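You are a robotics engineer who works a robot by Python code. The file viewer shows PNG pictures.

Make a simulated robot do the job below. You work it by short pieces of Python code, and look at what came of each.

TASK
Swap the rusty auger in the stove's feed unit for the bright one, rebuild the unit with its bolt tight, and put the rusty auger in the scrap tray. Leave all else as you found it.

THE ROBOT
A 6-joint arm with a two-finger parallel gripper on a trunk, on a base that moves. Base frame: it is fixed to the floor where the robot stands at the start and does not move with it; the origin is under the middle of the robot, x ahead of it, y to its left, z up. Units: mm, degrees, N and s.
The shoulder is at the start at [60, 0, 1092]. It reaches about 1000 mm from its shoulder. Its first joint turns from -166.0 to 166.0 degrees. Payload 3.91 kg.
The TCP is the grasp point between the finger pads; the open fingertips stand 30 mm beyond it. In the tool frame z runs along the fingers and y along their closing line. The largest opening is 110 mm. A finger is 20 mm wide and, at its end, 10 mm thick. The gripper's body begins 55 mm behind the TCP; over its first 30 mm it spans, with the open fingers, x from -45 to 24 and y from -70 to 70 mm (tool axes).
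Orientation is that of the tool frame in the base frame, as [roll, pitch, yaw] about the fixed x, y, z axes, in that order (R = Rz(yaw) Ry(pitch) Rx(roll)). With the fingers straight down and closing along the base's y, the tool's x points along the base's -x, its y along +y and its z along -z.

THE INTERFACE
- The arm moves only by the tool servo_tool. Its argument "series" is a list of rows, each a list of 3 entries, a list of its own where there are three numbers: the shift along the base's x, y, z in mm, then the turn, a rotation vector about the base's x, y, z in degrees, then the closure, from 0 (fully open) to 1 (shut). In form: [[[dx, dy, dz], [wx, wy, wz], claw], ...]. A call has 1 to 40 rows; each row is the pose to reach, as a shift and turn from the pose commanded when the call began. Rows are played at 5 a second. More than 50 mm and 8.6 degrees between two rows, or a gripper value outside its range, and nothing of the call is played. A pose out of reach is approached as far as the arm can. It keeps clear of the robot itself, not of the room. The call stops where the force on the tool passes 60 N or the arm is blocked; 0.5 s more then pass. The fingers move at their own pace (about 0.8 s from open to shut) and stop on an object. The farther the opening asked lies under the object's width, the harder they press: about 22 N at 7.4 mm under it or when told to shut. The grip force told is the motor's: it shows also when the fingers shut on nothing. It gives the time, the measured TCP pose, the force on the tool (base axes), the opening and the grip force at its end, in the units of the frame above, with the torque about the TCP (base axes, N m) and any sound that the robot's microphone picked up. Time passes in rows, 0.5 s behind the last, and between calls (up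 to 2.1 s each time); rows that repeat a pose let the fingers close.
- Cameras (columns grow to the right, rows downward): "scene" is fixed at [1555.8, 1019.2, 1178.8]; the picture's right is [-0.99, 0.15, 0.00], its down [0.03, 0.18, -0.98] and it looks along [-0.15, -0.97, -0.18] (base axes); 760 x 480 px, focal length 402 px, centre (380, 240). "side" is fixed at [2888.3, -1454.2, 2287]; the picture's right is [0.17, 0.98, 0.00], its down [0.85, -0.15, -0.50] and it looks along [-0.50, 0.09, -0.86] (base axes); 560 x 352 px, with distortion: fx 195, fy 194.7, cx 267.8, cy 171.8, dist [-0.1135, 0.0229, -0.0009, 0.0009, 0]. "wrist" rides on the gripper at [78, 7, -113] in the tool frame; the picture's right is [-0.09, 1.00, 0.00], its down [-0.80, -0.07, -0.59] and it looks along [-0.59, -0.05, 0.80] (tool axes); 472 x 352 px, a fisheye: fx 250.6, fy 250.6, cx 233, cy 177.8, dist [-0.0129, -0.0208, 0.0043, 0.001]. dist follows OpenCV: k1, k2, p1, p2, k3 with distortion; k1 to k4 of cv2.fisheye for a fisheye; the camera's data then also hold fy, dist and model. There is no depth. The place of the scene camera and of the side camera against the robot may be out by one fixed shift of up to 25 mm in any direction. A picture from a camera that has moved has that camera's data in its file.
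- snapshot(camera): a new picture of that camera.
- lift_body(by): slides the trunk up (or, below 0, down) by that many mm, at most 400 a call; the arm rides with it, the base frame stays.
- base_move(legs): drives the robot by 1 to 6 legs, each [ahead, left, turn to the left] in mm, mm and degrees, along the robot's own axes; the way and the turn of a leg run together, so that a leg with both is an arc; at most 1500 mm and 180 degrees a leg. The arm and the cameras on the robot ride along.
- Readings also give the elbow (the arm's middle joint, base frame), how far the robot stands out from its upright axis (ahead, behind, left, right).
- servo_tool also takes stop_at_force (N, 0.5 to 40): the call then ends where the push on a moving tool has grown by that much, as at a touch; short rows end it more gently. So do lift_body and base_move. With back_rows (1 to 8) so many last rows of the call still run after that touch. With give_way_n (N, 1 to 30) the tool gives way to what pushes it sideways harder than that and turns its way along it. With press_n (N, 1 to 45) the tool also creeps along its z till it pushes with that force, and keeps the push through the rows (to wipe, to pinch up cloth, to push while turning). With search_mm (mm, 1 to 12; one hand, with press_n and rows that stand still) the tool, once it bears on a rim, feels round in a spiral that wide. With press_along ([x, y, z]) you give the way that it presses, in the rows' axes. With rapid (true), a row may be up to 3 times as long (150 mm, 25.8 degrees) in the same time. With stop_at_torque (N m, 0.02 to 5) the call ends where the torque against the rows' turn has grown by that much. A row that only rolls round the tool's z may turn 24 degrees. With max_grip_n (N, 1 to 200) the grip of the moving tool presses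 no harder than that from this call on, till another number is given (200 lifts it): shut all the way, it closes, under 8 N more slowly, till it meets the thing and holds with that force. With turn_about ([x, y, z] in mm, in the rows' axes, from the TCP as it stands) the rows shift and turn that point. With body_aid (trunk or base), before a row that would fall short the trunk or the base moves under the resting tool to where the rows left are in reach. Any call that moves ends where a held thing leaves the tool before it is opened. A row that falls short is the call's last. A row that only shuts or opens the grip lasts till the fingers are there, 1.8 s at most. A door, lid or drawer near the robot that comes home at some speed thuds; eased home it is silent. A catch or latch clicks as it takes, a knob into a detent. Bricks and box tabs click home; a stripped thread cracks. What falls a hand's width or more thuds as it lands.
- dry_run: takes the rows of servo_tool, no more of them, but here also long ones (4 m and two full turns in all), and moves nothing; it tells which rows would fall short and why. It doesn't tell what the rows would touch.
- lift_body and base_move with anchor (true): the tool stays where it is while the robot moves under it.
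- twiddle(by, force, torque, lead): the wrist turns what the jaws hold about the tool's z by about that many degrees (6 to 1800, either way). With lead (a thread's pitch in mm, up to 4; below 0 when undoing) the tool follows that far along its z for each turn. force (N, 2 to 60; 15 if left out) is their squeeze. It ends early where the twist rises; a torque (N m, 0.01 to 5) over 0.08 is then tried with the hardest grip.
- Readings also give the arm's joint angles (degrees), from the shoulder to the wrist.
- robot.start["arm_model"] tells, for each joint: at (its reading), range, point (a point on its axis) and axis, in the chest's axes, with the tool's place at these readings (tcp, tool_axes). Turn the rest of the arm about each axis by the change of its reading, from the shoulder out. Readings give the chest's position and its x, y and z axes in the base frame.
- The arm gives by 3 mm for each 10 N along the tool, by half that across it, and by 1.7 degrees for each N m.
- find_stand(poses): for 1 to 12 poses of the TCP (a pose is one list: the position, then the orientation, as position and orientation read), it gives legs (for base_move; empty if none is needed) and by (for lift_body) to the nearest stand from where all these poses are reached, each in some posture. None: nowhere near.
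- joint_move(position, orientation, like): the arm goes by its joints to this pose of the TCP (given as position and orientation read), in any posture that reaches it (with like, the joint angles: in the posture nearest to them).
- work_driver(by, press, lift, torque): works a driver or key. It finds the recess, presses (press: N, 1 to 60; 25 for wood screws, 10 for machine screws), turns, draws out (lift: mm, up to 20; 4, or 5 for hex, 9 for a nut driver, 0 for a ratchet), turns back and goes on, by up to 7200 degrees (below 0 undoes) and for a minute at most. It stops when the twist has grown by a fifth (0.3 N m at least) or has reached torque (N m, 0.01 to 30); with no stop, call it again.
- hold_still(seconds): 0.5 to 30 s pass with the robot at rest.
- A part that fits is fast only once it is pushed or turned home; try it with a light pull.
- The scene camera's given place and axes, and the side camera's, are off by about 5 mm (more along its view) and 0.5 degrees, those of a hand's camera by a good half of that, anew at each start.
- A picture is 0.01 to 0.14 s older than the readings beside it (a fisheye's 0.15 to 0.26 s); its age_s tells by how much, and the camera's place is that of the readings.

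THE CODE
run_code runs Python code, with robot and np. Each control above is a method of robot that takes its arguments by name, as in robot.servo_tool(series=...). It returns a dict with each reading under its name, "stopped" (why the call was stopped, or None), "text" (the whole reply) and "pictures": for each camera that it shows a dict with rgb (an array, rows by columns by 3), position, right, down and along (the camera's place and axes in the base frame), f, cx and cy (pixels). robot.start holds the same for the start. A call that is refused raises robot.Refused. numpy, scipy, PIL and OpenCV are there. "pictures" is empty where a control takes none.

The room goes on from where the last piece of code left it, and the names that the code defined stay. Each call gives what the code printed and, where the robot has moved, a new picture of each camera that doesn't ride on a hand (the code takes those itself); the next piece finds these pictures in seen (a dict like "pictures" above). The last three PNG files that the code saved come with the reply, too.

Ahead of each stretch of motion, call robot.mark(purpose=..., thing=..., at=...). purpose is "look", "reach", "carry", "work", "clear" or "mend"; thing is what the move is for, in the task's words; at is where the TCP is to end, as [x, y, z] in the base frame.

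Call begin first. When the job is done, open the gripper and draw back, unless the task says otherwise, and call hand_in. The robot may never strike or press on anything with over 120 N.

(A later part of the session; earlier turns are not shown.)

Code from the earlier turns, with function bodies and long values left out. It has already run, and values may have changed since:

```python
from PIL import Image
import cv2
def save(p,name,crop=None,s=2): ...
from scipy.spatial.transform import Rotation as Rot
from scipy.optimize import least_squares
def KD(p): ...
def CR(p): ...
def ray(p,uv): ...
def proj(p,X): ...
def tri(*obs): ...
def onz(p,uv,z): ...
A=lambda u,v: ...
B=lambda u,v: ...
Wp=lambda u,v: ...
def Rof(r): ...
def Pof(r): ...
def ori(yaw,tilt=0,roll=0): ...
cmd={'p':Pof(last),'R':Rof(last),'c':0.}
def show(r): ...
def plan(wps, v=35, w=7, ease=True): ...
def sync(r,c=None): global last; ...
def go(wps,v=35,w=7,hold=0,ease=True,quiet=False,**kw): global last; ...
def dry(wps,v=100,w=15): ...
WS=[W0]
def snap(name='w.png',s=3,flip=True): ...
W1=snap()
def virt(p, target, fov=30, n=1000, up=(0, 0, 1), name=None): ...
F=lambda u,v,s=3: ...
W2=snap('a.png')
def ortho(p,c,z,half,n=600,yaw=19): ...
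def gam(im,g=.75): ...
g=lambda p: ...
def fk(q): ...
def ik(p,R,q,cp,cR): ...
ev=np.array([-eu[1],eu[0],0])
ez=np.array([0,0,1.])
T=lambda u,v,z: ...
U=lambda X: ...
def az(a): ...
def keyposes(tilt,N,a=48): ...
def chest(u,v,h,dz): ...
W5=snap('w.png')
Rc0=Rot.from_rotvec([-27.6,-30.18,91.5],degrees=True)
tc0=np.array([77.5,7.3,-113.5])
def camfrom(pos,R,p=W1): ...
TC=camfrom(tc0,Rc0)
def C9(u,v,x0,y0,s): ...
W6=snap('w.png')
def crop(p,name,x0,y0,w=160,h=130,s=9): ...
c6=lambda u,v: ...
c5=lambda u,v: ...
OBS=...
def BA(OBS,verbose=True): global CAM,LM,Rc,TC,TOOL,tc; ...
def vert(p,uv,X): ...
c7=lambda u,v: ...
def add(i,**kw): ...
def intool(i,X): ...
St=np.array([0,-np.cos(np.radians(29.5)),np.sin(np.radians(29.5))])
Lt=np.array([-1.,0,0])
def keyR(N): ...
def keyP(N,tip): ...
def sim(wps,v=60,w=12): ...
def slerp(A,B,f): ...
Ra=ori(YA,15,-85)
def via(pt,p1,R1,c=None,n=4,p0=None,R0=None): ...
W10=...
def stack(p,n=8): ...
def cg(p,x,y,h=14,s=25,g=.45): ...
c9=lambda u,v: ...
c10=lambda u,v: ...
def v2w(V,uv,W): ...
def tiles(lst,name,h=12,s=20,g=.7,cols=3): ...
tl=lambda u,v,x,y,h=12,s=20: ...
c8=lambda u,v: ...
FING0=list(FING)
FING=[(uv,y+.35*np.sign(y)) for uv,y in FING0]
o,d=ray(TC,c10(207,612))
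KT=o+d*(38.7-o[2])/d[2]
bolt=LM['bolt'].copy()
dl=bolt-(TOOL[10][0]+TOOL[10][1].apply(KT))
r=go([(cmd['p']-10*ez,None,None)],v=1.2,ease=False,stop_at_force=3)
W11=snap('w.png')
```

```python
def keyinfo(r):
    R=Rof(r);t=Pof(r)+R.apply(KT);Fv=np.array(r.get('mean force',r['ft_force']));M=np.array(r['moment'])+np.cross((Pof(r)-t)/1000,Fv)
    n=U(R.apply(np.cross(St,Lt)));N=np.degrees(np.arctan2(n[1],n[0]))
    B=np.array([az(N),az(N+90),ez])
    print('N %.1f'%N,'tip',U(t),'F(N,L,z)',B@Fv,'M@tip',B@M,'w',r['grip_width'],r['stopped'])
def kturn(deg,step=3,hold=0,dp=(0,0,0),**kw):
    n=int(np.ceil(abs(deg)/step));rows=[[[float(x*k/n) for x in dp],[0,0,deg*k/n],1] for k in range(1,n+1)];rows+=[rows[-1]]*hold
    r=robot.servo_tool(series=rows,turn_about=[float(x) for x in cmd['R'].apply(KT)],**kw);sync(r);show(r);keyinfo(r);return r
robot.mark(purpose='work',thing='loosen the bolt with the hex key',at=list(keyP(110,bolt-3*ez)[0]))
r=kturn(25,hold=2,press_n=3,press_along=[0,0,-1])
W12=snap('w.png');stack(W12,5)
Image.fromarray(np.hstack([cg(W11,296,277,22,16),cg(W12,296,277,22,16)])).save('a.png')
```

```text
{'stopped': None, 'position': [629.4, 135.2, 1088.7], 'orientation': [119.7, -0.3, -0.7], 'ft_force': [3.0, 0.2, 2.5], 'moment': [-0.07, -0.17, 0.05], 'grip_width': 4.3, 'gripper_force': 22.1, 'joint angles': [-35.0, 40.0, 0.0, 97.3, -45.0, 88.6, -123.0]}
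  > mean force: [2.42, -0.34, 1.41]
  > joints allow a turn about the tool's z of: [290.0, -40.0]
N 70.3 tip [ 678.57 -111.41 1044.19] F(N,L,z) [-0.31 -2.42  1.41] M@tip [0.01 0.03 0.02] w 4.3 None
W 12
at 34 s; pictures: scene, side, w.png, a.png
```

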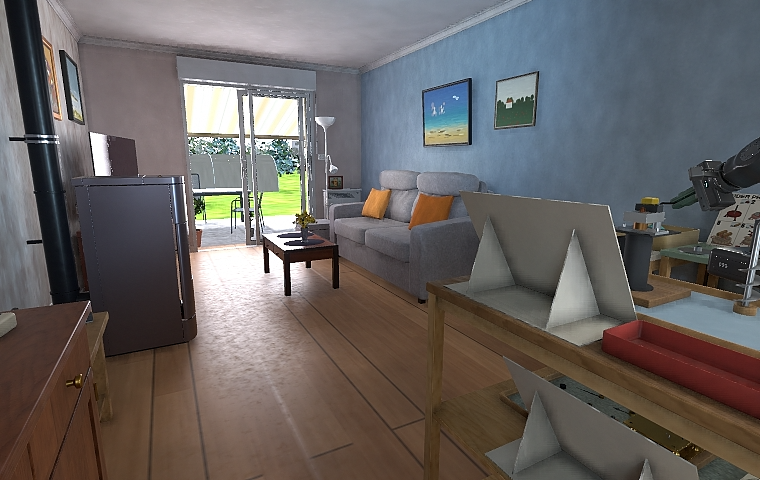

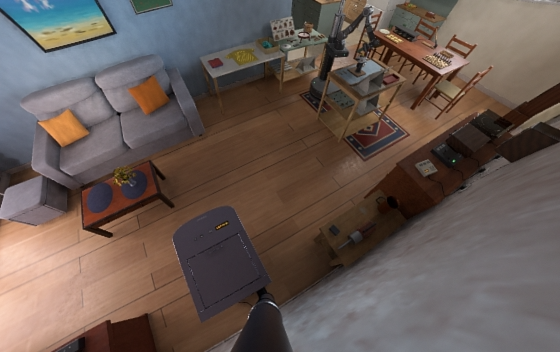

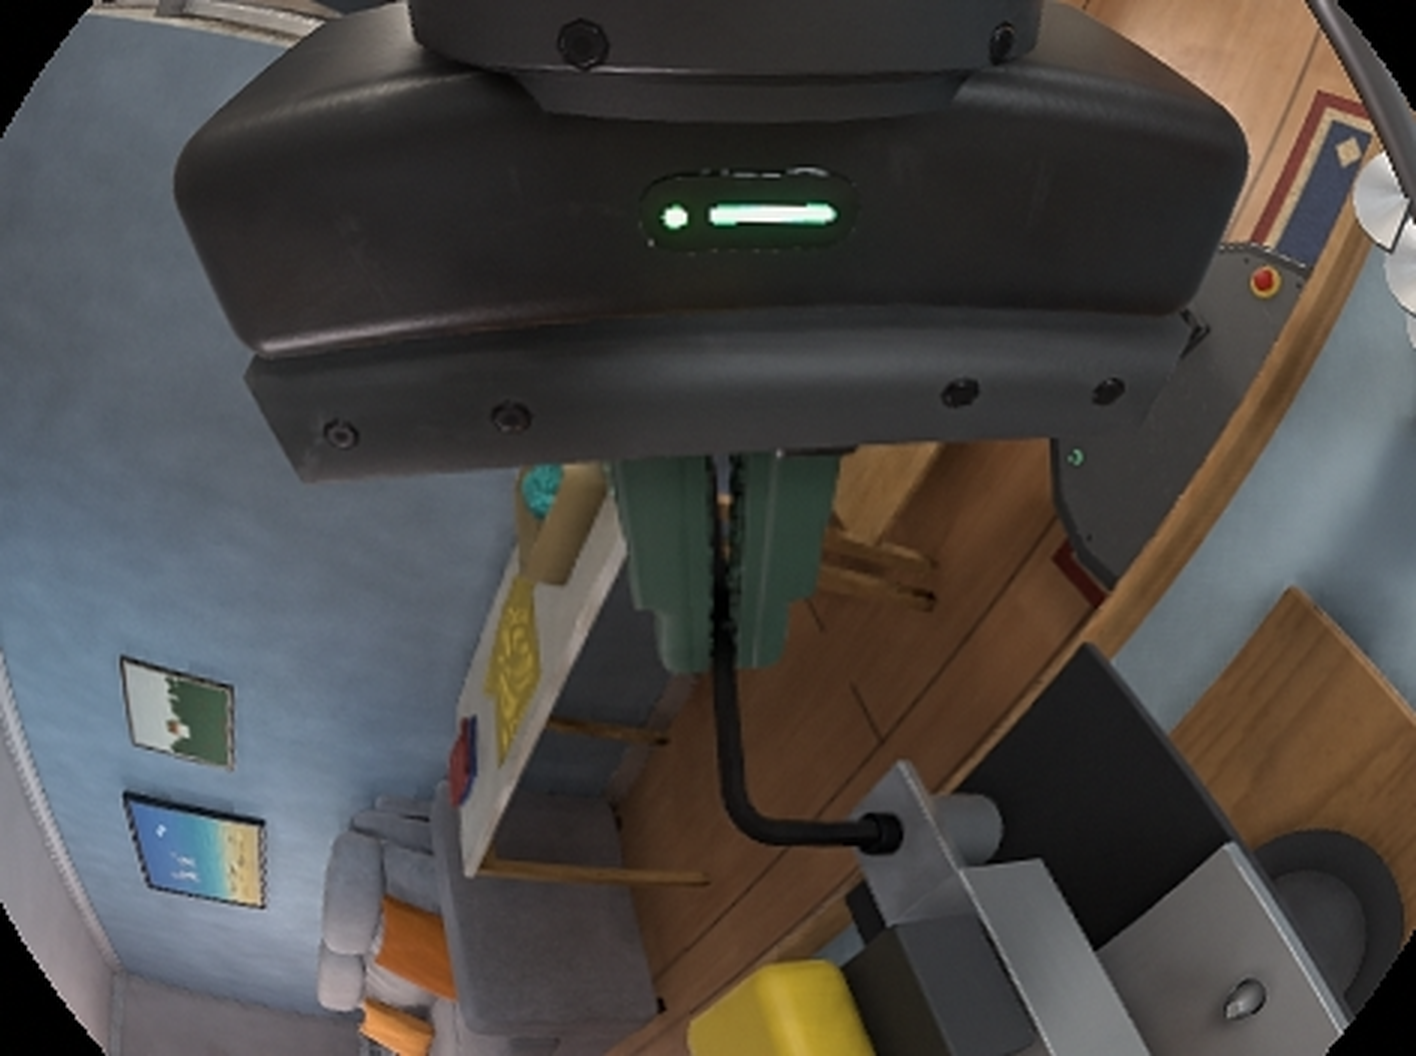

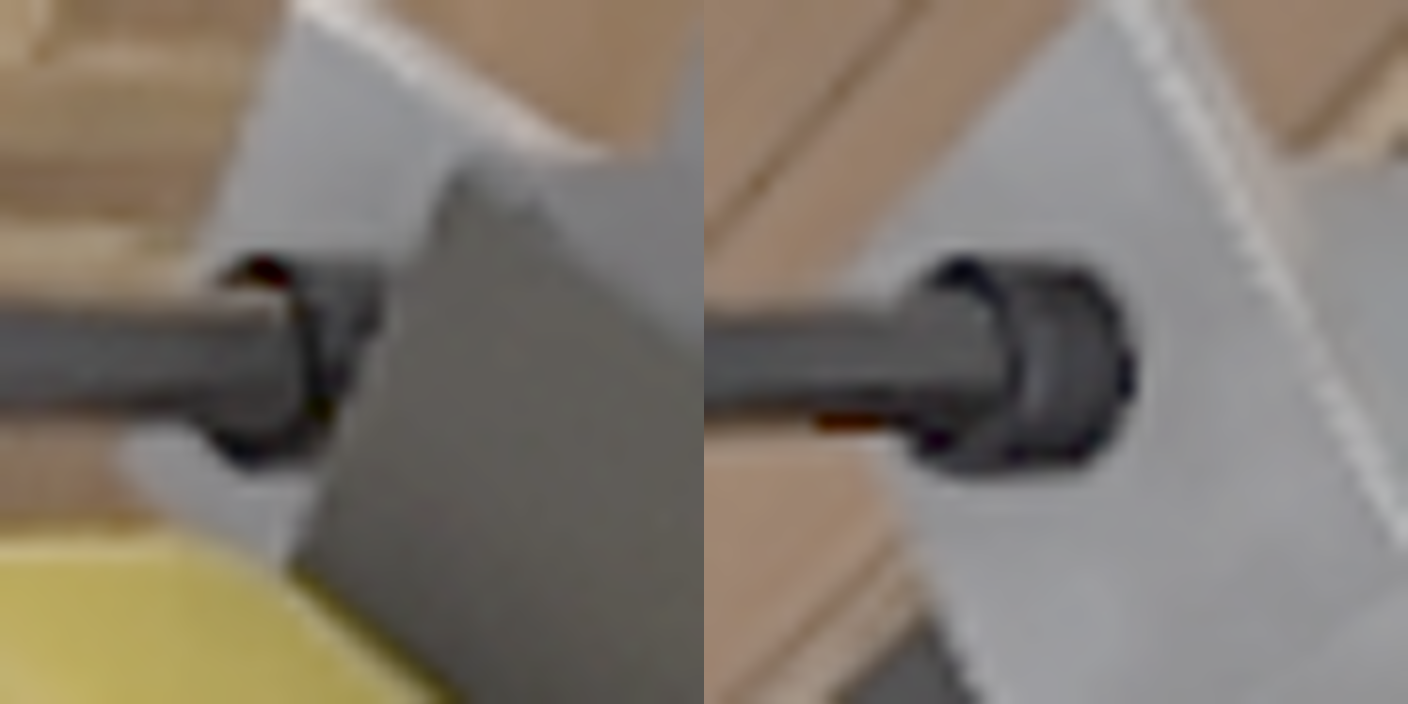

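```python
r=kturn(20,step=2.5,hold=2,dp=-0.4*az(160),press_n=4,press_along=[0,0,-1])
W13=snap('w.png');stack(W13,5)
Image.fromarray(np.hstack([cg(W12,296,277,22,16),cg(W13,296,277,22,16)])).save('a.png')
```

```text
{'stopped': None, 'position': [625.3, 117.8, 1085.5], 'orientation': [119.8, -0.1, 19.1], 'ft_force': [2.0, 0.1, 1.7], 'moment': [-0.01, -0.21, 0.02], 'grip_width': 4.3, 'gripper_force': 22.3, 'joint angles': [-34.9, 34.4, 0.0, 110.9, -60.3, 74.1, -124.5]}
  > mean force: [2.78, 0.35, 0.74]
  > joints allow a turn about the tool's z of: [290.0, -40.0]
N 90.1 tip [ 678.17 -111.05 1040.79] F(N,L,z) [-0.58 -2.74  0.74] M@tip [-0.04  0.04 -0.  ] w 4.3 None
W 13
at 36 s; pictures: scene, side, w.png, a.png
```

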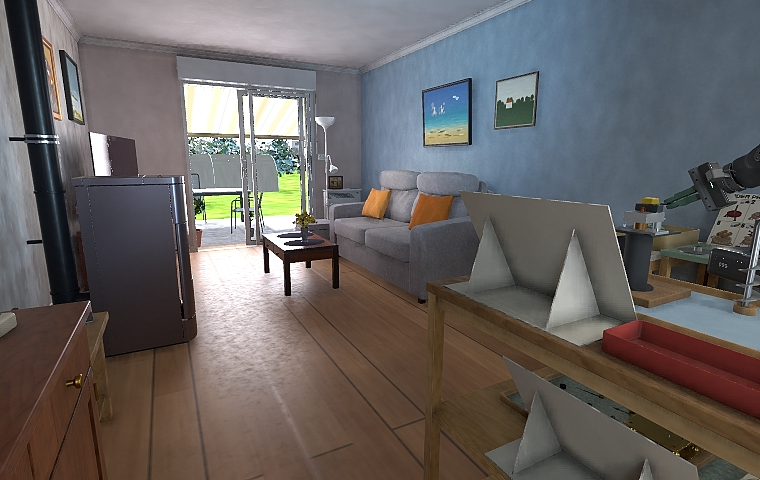

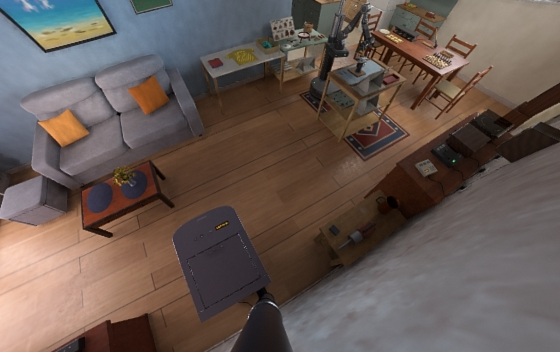

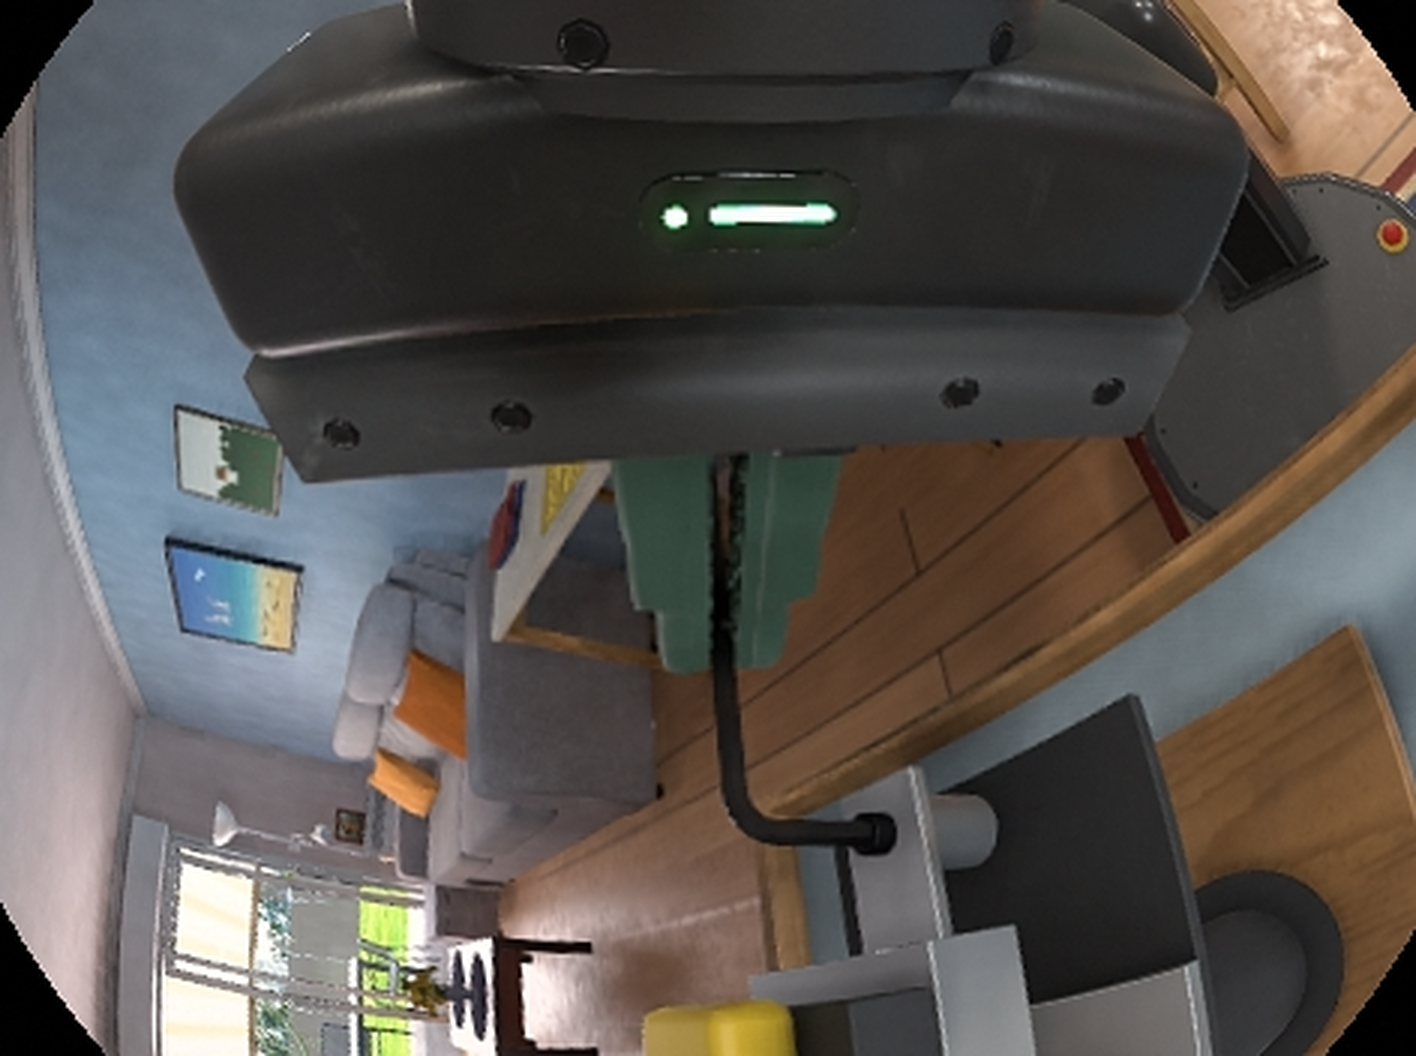

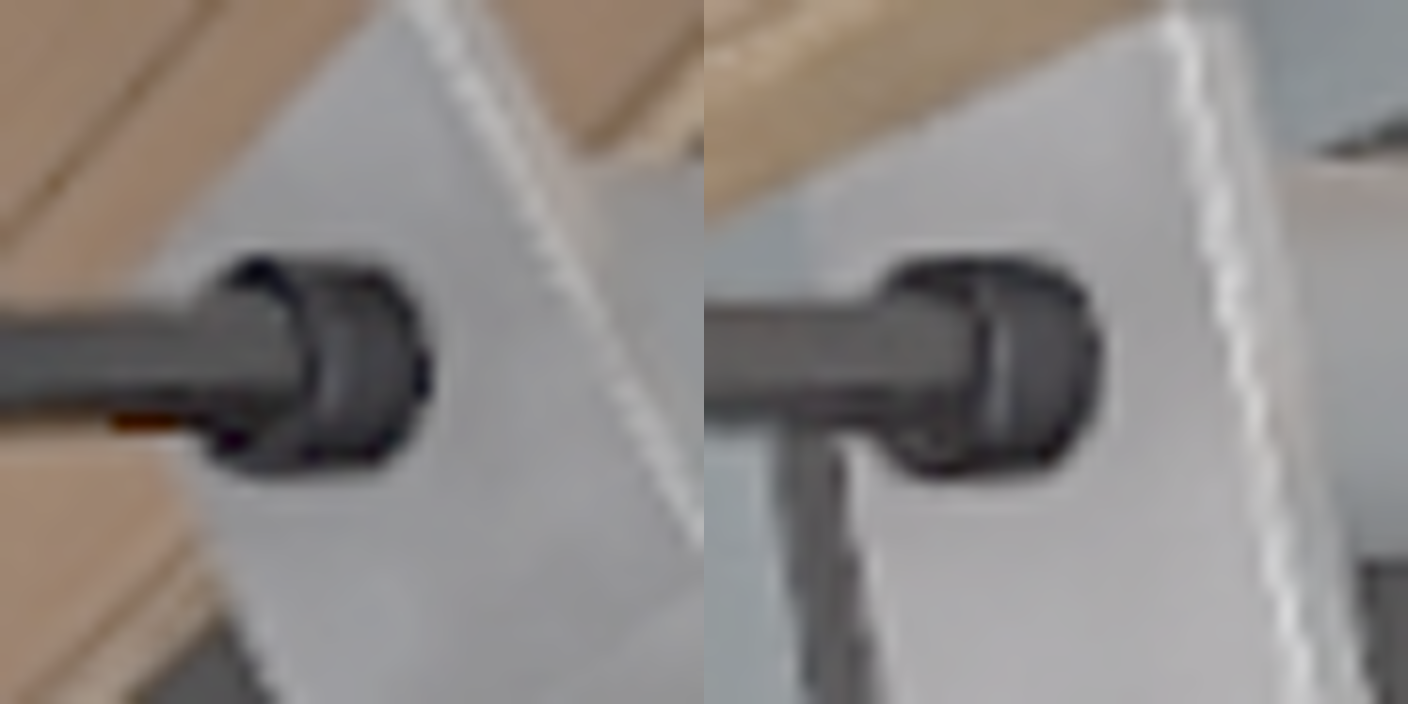

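```python
r=kturn(8,step=2,hold=2,dp=-0.3*az(180),press_n=4,press_along=[0,0,-1])
W14=snap('w.png');stack(W14,5)
def kcmp(*ps): Image.fromarray(np.hstack([cv2.resize(gam(p['rgb'][::-1,::-1][150:300,220:320],.5),None,fx=7,fy=7,interpolation=cv2.INTER_CUBIC) for p in ps])).save('a.png')
kcmp(W12,W14)
virt(seen['scene'],bolt+[0,0,20],10,name='b.png');
```

```text
{'stopped': None, 'position': [625.1, 110.5, 1084.9], 'orientation': [119.6, -0.4, 27.1], 'ft_force': [1.4, 0.6, 5.1], 'moment': [-0.02, -0.3, -0.01], 'grip_width': 4.3, 'gripper_force': 22.1, 'joint angles': [-33.6, 32.1, 0.0, 116.3, -68.4, 68.2, -123.7]}
  > mean force: [1.75, 0.55, 3.18]
  > joints allow a turn about the tool's z of: [290.0, -40.0]
N 98.1 tip [ 678.01 -111.07 1040.51] F(N,L,z) [-0.31 -1.81  3.18] M@tip [-0.02  0.08 -0.03] w 4.3 None
W 14
at 37 s; pictures: scene, side, w.png, a.png, b.png
```

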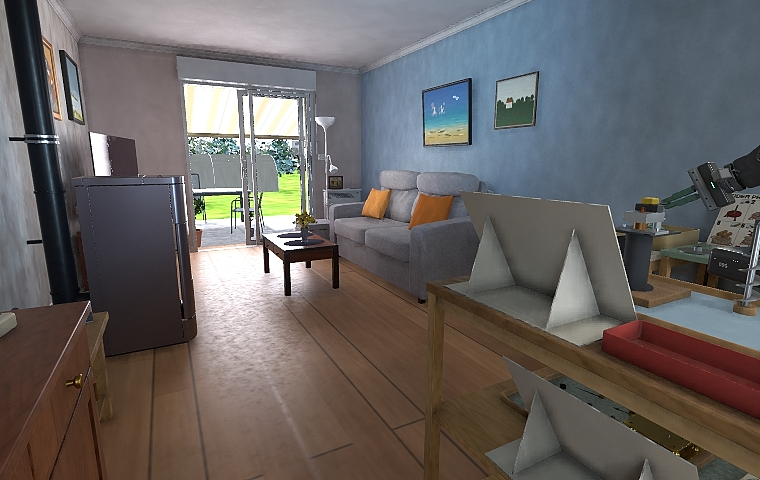

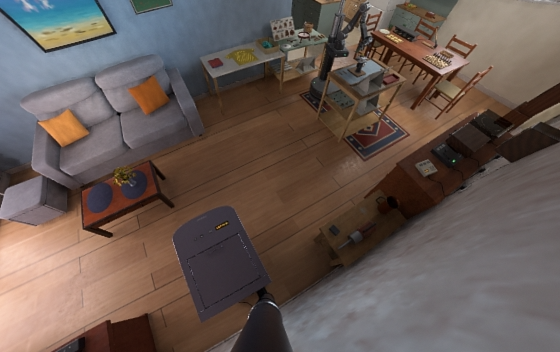

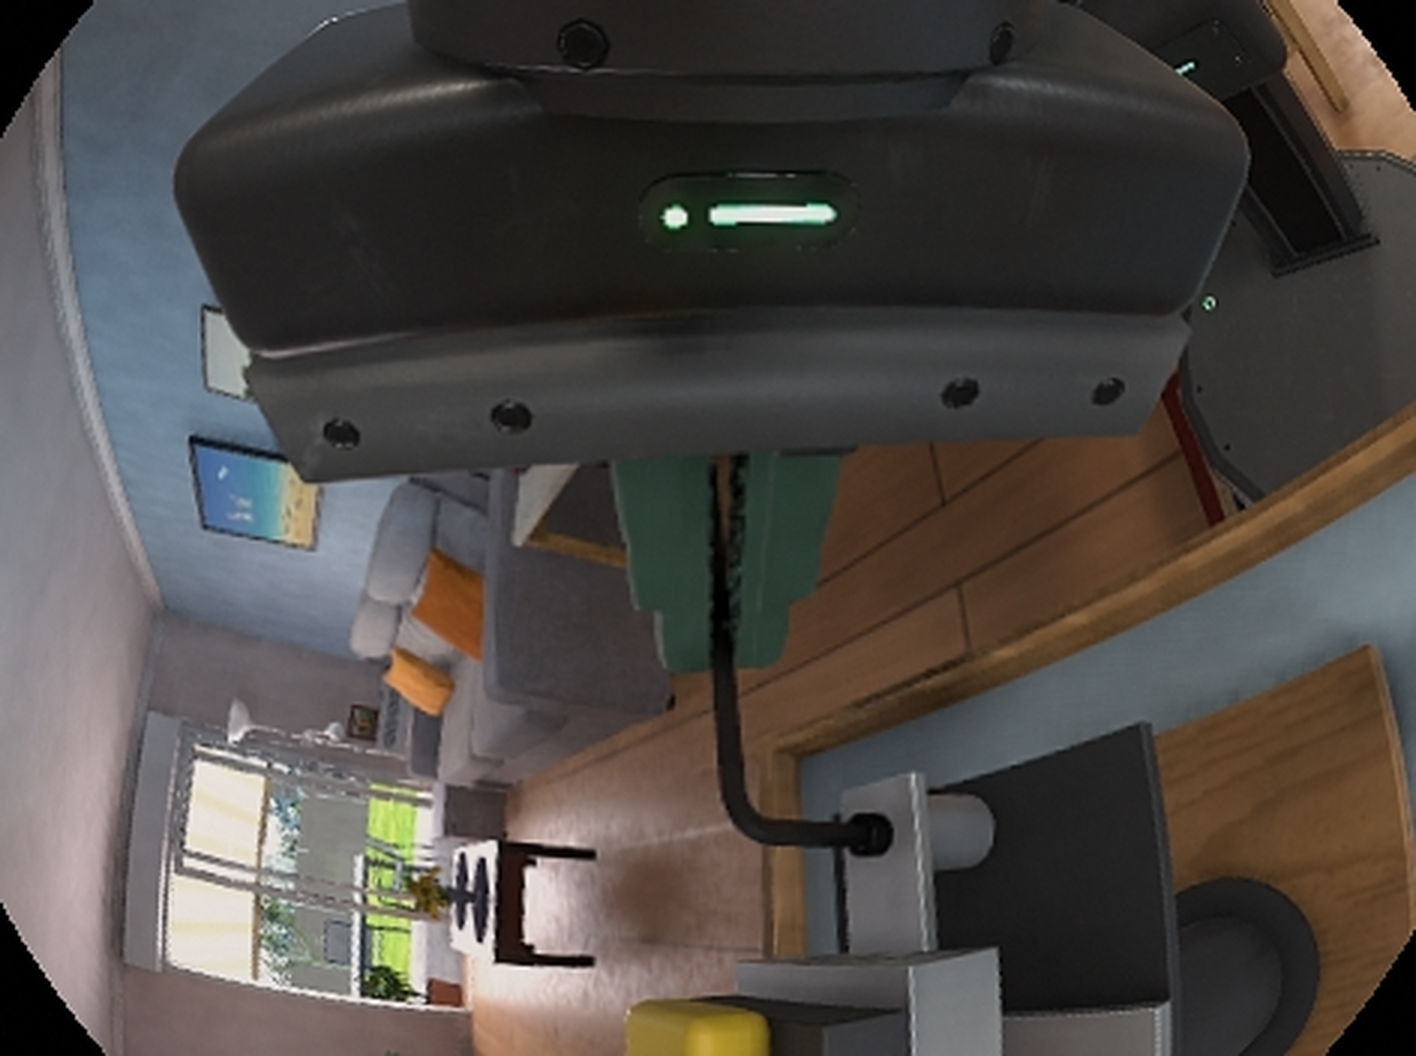

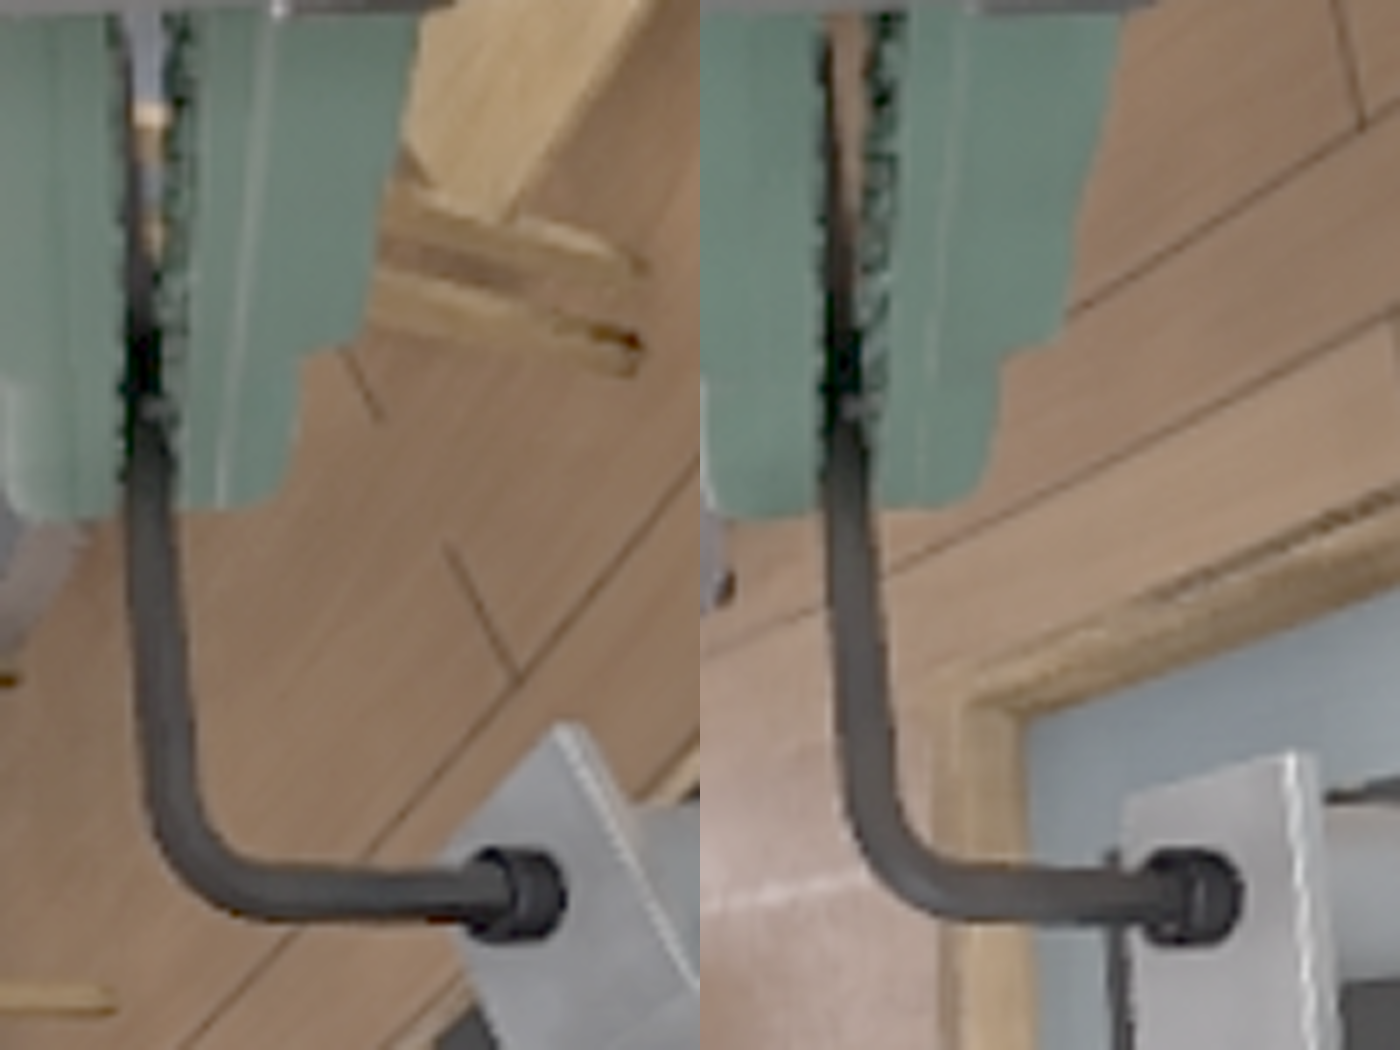

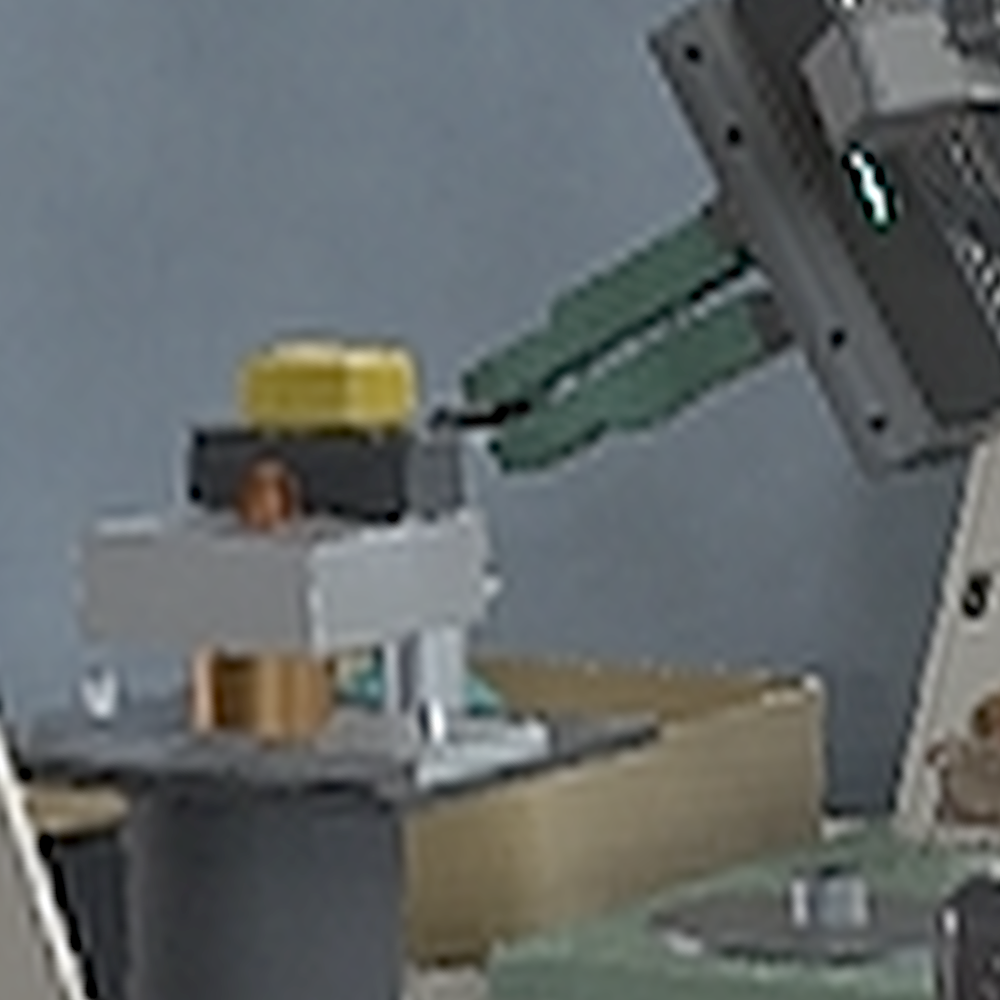

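```python
def Mz(r):
    R=Rof(r);Fv=np.array(r.get('mean force',r['ft_force']));return (np.array(r['moment'])+np.cross(-R.apply(KT)/1000,Fv))[2]
for k in range(4):
    r=kturn(7,step=2.4,hold=2)
    if Mz(r)<-0.12 or r['stopped']: break
W15=snap('w.png');stack(W15,5);kcmp(W14,W15)
```

```text
{'stopped': None, 'position': [626.3, 104.1, 1084.7], 'orientation': [119.6, -0.6, 34.1], 'ft_force': [1.9, -0.2, 5.0], 'moment': [0.07, -0.28, -0.1], 'grip_width': 4.4, 'gripper_force': 22.2, 'joint angles': [-31.4, 30.1, 0.0, 120.6, -76.8, 63.0, -122.6]}
  > mean force: [2.44, 0.5, 5.66]
  > joints allow a turn about the tool's z of: [290.0, -40.0]
N 105.1 tip [ 678.3  -111.16 1040.48] F(N,L,z) [-0.95 -2.3   5.66] M@tip [ 0.11 -0.05 -0.1 ] w 4.4 None
{'stopped': None, 'position': [628.0, 96.1, 1085.4], 'orientation': [119.8, -0.4, 41.2], 'ft_force': [1.0, 0.2, 4.1], 'moment': [0.08, -0.2, -0.01], 'grip_width': 4.4, 'gripper_force': 22.0, 'joint angles': [-28.0, 28.1, 0.0, 124.5, -86.6, 57.8, -121.5]}
  > mean force: [2.54, 1.49, 2.91]
  > joints allow a turn about the tool's z of: [290.0, -50.0]
N 112.2 tip [ 677.4  -112.7  1040.94] F(N,L,z) [-0.55 -2.89  2.91] M@tip [ 0.07 -0.01 -0.04] w 4.4 None
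{'stopped': None, 'position': [630.0, 91.1, 1084.5], 'orientation': [119.5, -0.3, 48.2], 'ft_force': [1.9, 0.2, 2.8], 'moment': [0.14, -0.27, -0.01], 'grip_width': 4.4, 'gripper_force': 22.4, 'joint angles': [-23.4, 26.5, 0.0, 127.7, -98.4, 53.0, -119.2]}
  > mean force: [2.54, 1.85, 3.55]
  > joints allow a turn about the tool's z of: [290.0, -50.0]
N 119.2 tip [ 677.21 -111.95 1040.06] F(N,L,z) [-0.66 -3.07  3.55] M@tip [ 0.03  0.01 -0.04] w 4.4 None
{'stopped': None, 'position': [634.0, 86.1, 1085.5], 'orientation': [119.5, -0.3, 54.9], 'ft_force': [2.0, 1.4, 4.0], 'moment': [0.12, -0.23, -0.01], 'grip_width': 4.3, 'gripper_force': 22.6, 'joint angles': [-17.7, 24.9, 0.0, 130.0, -111.1, 47.8, -116.7]}
  > mean force: [1.9, 1.97, 3.07]
  > joints allow a turn about the tool's z of: [290.0, -50.0]
N 125.9 tip [ 678.19 -111.97 1041.06] F(N,L,z) [-0.42 -2.7   3.07] M@tip [ 0.04  0.04 -0.04] w 4.3 None
W 15
at 42 s; pictures: scene, side, w.png, a.png
```

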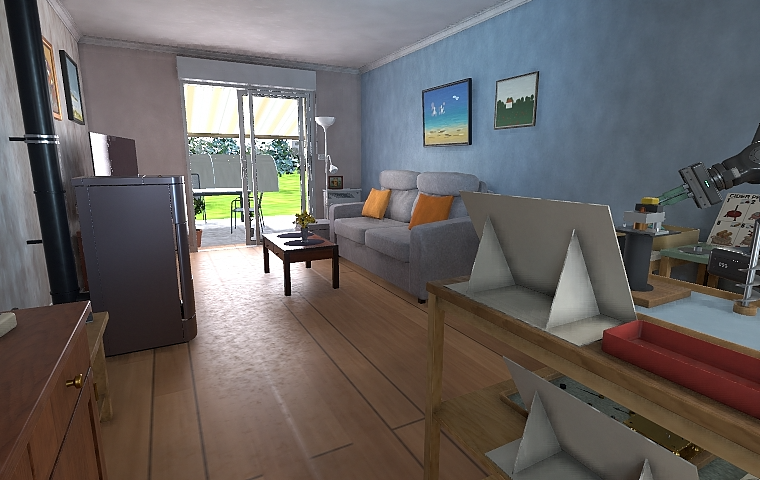

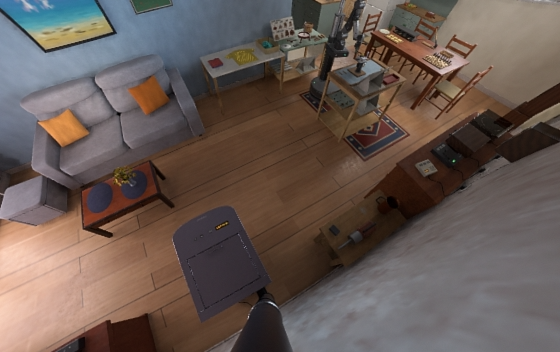

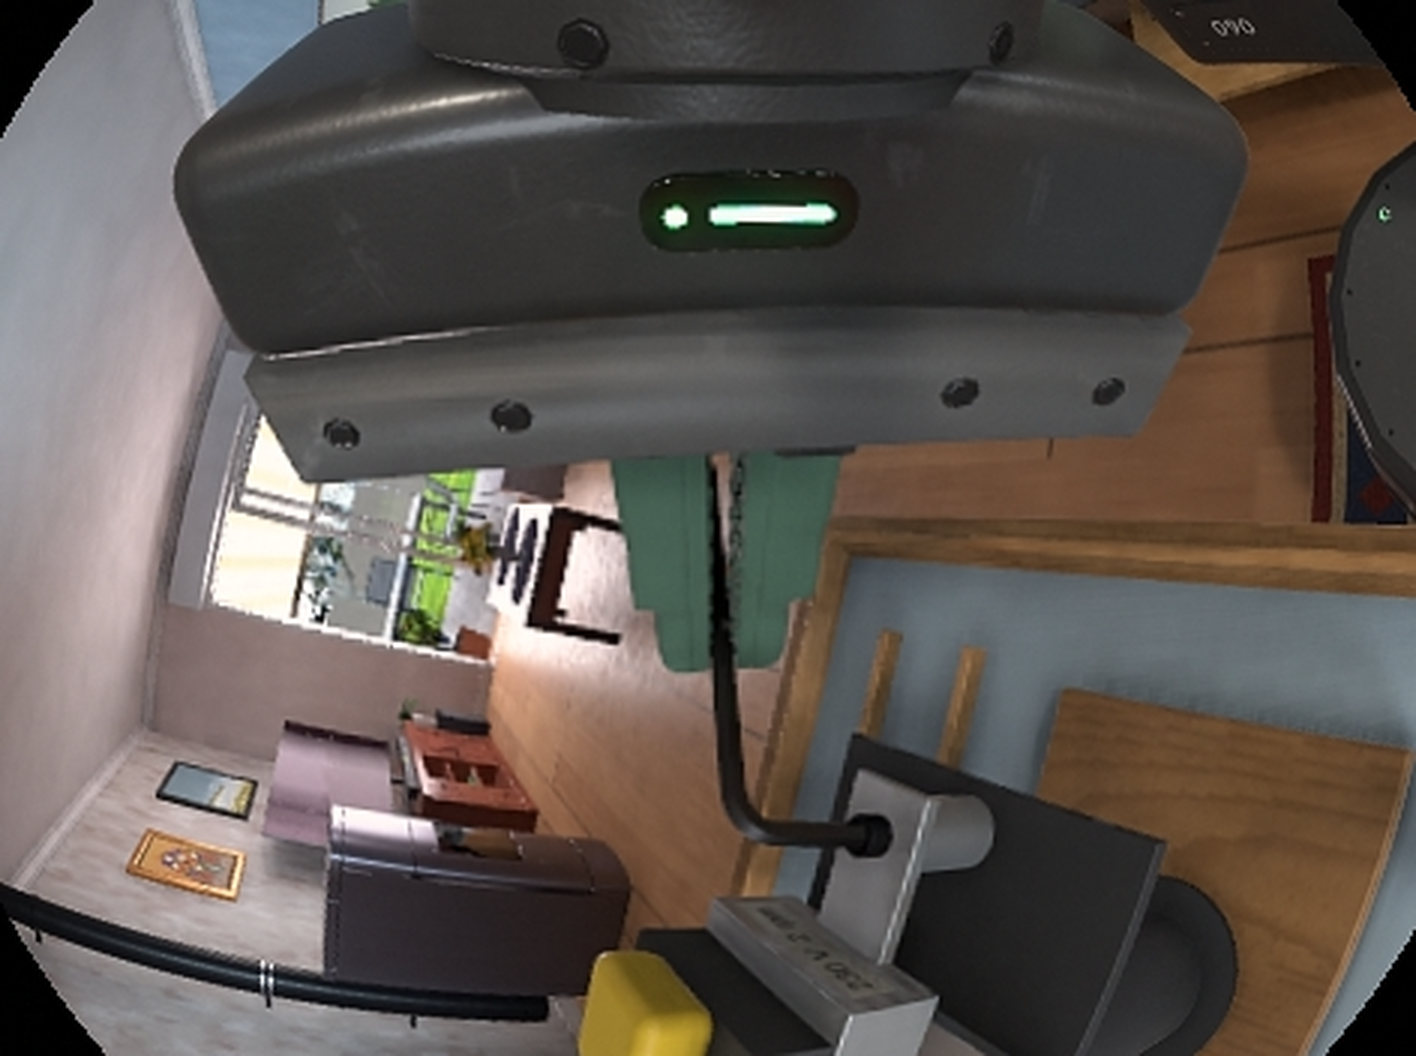

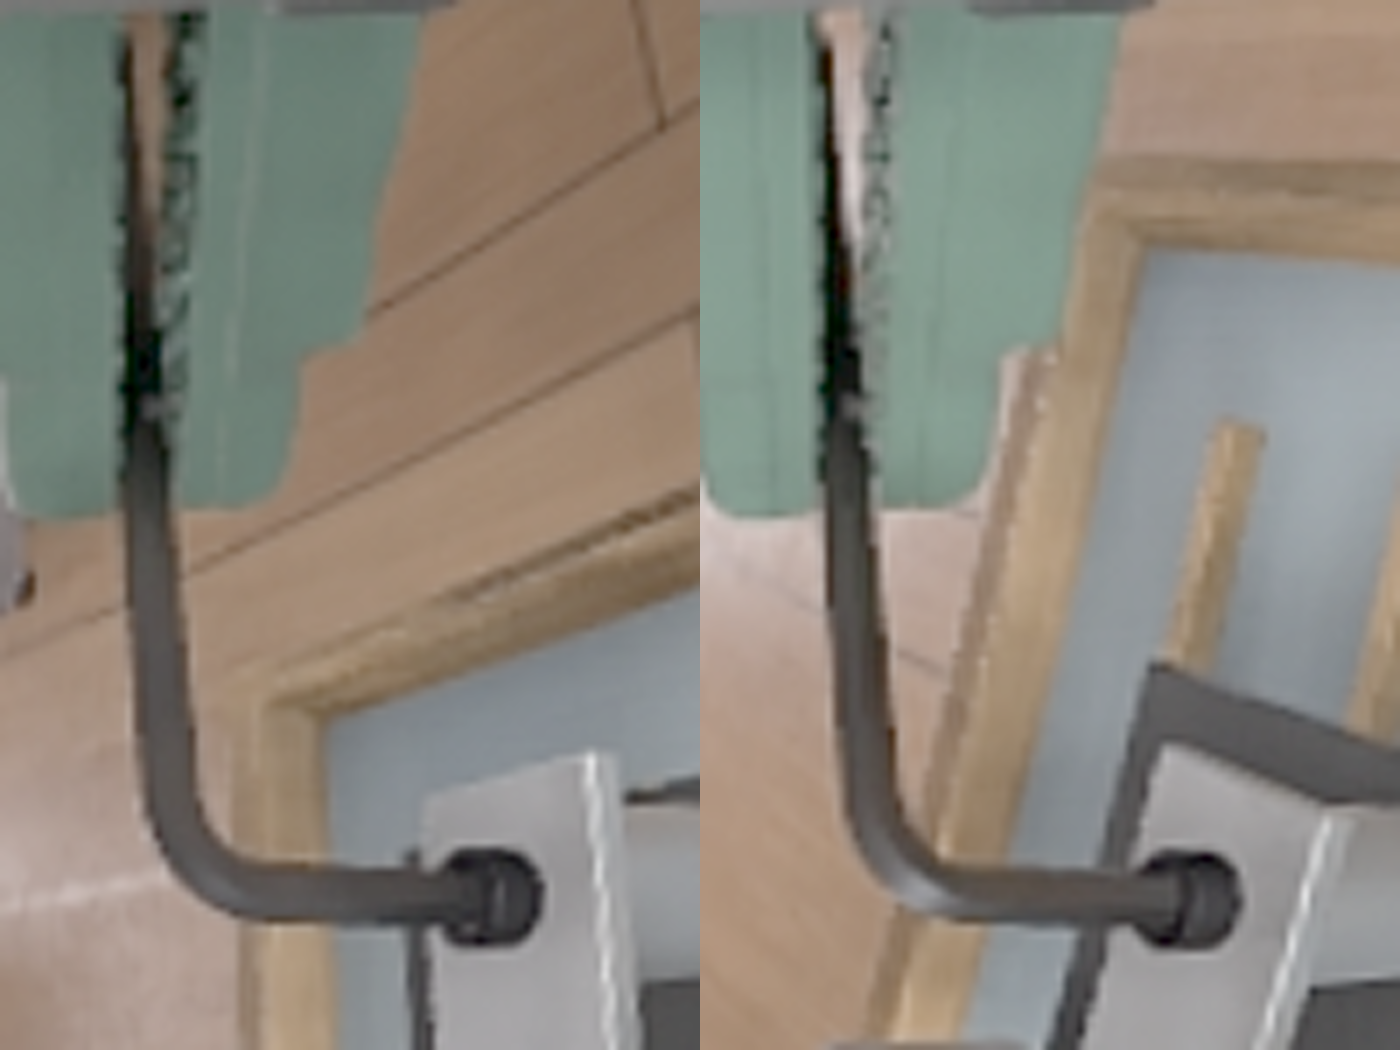

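```python
pk,Rk=TOOL[8]; Rk=Rot.from_rotvec(ev*0.8,degrees=True)*Rk
robot.mark(purpose='carry',thing='hex key back to its rests',at=list(pk))
r=go([(cmd['p']+12*ez-0.3*az(216),None,None)],v=4,stop_at_force=10); keyinfo(r)
R0=cmd['R']
wb=[(T(622,-135,1125),slerp(R0,Ra,.25),None),(T(615,-200,1110),slerp(R0,Ra,.7),None),(T(615,-275,1010),Ra,None),(pk+25*ez,slerp(Rk,Ra,.12),None),(pk+5*ez,Rk,None)]
sim(wb)
```

```text
{'stopped': None, 'position': [634.7, 86.8, 1096.8], 'orientation': [119.9, 0.0, 55.3], 'ft_force': [0.2, -0.4, 0.5], 'moment': [-0.01, 0.02, -0.01], 'grip_width': 4.3, 'gripper_force': 22.1, 'joint angles': [-18.0, 23.1, 0.0, 129.5, -108.8, 46.9, -120.1]}
  > joints allow a turn about the tool's z of: [290.0, -50.0]
N 126.3 tip [ 678.62 -111.07 1051.97] F(N,L,z) [-0.39  0.22  0.5 ] M@tip [ 0.03 -0.04  0.01] w 4.3 None
[ 626. -128. 1107.] z [ 0.43 -0.72 -0.55] x [0.89 0.44 0.12] [ -20.   19.  128.  -95.   46. -121.] 0.0
[ 624. -132. 1116.] z [ 0.36 -0.71 -0.61] x [0.93 0.28 0.22] [ -22.   17.  124.  -81.   47. -123.] 0.0
[ 622. -135. 1125.] z [ 0.28 -0.69 -0.67] x [0.95 0.09 0.31] [ -22.   16.  120.  -68.   49. -124.] 0.0
[ 621. -148. 1122.] z [ 0.22 -0.64 -0.73] x [ 0.93 -0.1   0.37] [ -20.   16.  117.  -59.   49. -123.] 0.0
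[ 619. -160. 1119.] z [ 0.17 -0.58 -0.79] x [ 0.87 -0.29  0.4 ] [ -17.   16.  114.  -50.   48. -122.] 0.0
[ 618. -172. 1116.] z [ 0.14 -0.51 -0.85] x [ 0.78 -0.47  0.41] [ -14.   17.  111.  -41.   48. -122.] 0.0
[ 617. -184. 1114.] z [ 0.12 -0.43 -0.9 ] x [ 0.67 -0.63  0.39] [ -11.   17.  108.  -32.   48. -122.] 0.0
[ 615. -196. 1111.] z [ 0.12 -0.34 -0.93] x [ 0.53 -0.77  0.35] [  -7.   18.  104.  -23.   48. -121.] 0.0
[ 615. -215. 1090.] z [ 0.13 -0.24 -0.96] x [ 0.38 -0.88  0.28] [  -2.   20.  103.  -15.   46. -121.] 0.0
[ 615. -236. 1062.] z [ 0.16 -0.15 -0.97] x [ 0.22 -0.96  0.19] [   4.   24.  101.   -6.   43. -122.] 0.0
[ 615. -257. 1034.] z [ 0.21 -0.07 -0.98] x [ 0.05 -1.    0.08] [   9.   28.   98.    5.   41. -125.] 0.0
[ 618. -276. 1001.] z [ 0.27 -0.   -0.96] x [-0.08 -1.   -0.02] [  14.   33.   96.   15.   38. -129.] 0.0
[ 634. -283.  944.] z [ 0.37 -0.   -0.93] x [-0.04 -1.   -0.01] [  16.   40.   96.   28.   28. -146.] 0.0
[ 645. -288.  885.] z [ 0.46  0.   -0.89] x [-0. -1. -0.] [  19.   49.   94.   50.   23. -171.] 0.0
at 44 s; pictures: scene, side
```

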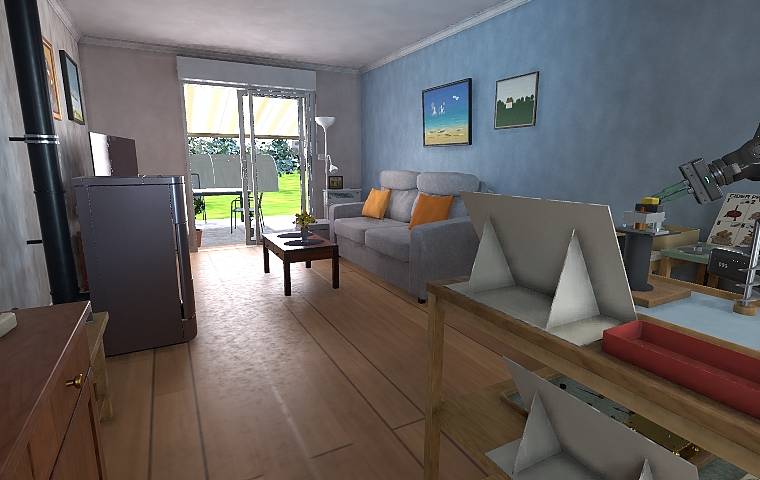

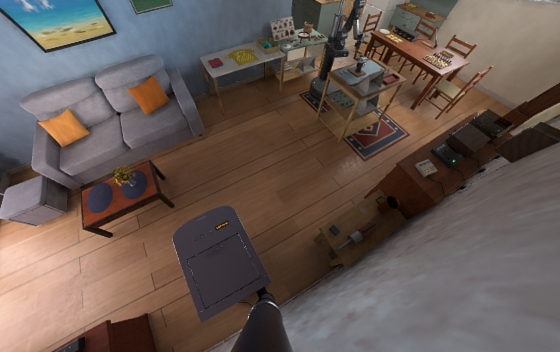

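```python
r=go(wb,v=35,w=6.5)
W16=snap('w.png')
def PNP(i,obs,sp=1.2):
    p=WS[i];Rt=Rot.from_matrix(CR(p))*Rc0.inv();P0=(p['position']-Rt.apply(tc0)+p['tp'])/2;R0=Rot.concatenate([Rt,p['tR']]).mean()
    def un(x): R=Rot.from_rotvec(x[3:],degrees=True)*R0;P=P0+x[:3];return P,R,camfrom(P+R.apply(tc),R*Rc,p)
    x=np.zeros(6)
    if obs:
        s=least_squares(lambda x:np.r_[x/[sp,sp,sp,.12,.12,.12],(proj(un(x)[2],[LM[n] for n in obs])-list(obs.values())).ravel()/.5],x);x=s.x;print('pnp',x,s.fun[6:]*.5)
    P,R,C=un(x);TOOL[i]=(P,R);CAM[i]=C
PNP(16,{});print(U(TOOL[16][0]-pk))
crop(W16,'a.png',170,150,160,160,8)
```

```text
{'stopped': None, 'position': [705.0, -61.1, 883.6], 'orientation': [-152.4, -0.2, -71.0], 'ft_force': [0.7, -0.7, -0.9], 'moment': [0.0, -0.02, 0.01], 'grip_width': 4.3, 'gripper_force': 22.0, 'joint angles': [16.8, 49.7, 0.0, 93.2, 49.4, 20.8, -170.1]}
  > joints allow a turn about the tool's z of: [340.0, 0.0]
W 16
[2.22 0.89 3.02]
at 51 s; pictures: scene, side, w.png, a.png
```

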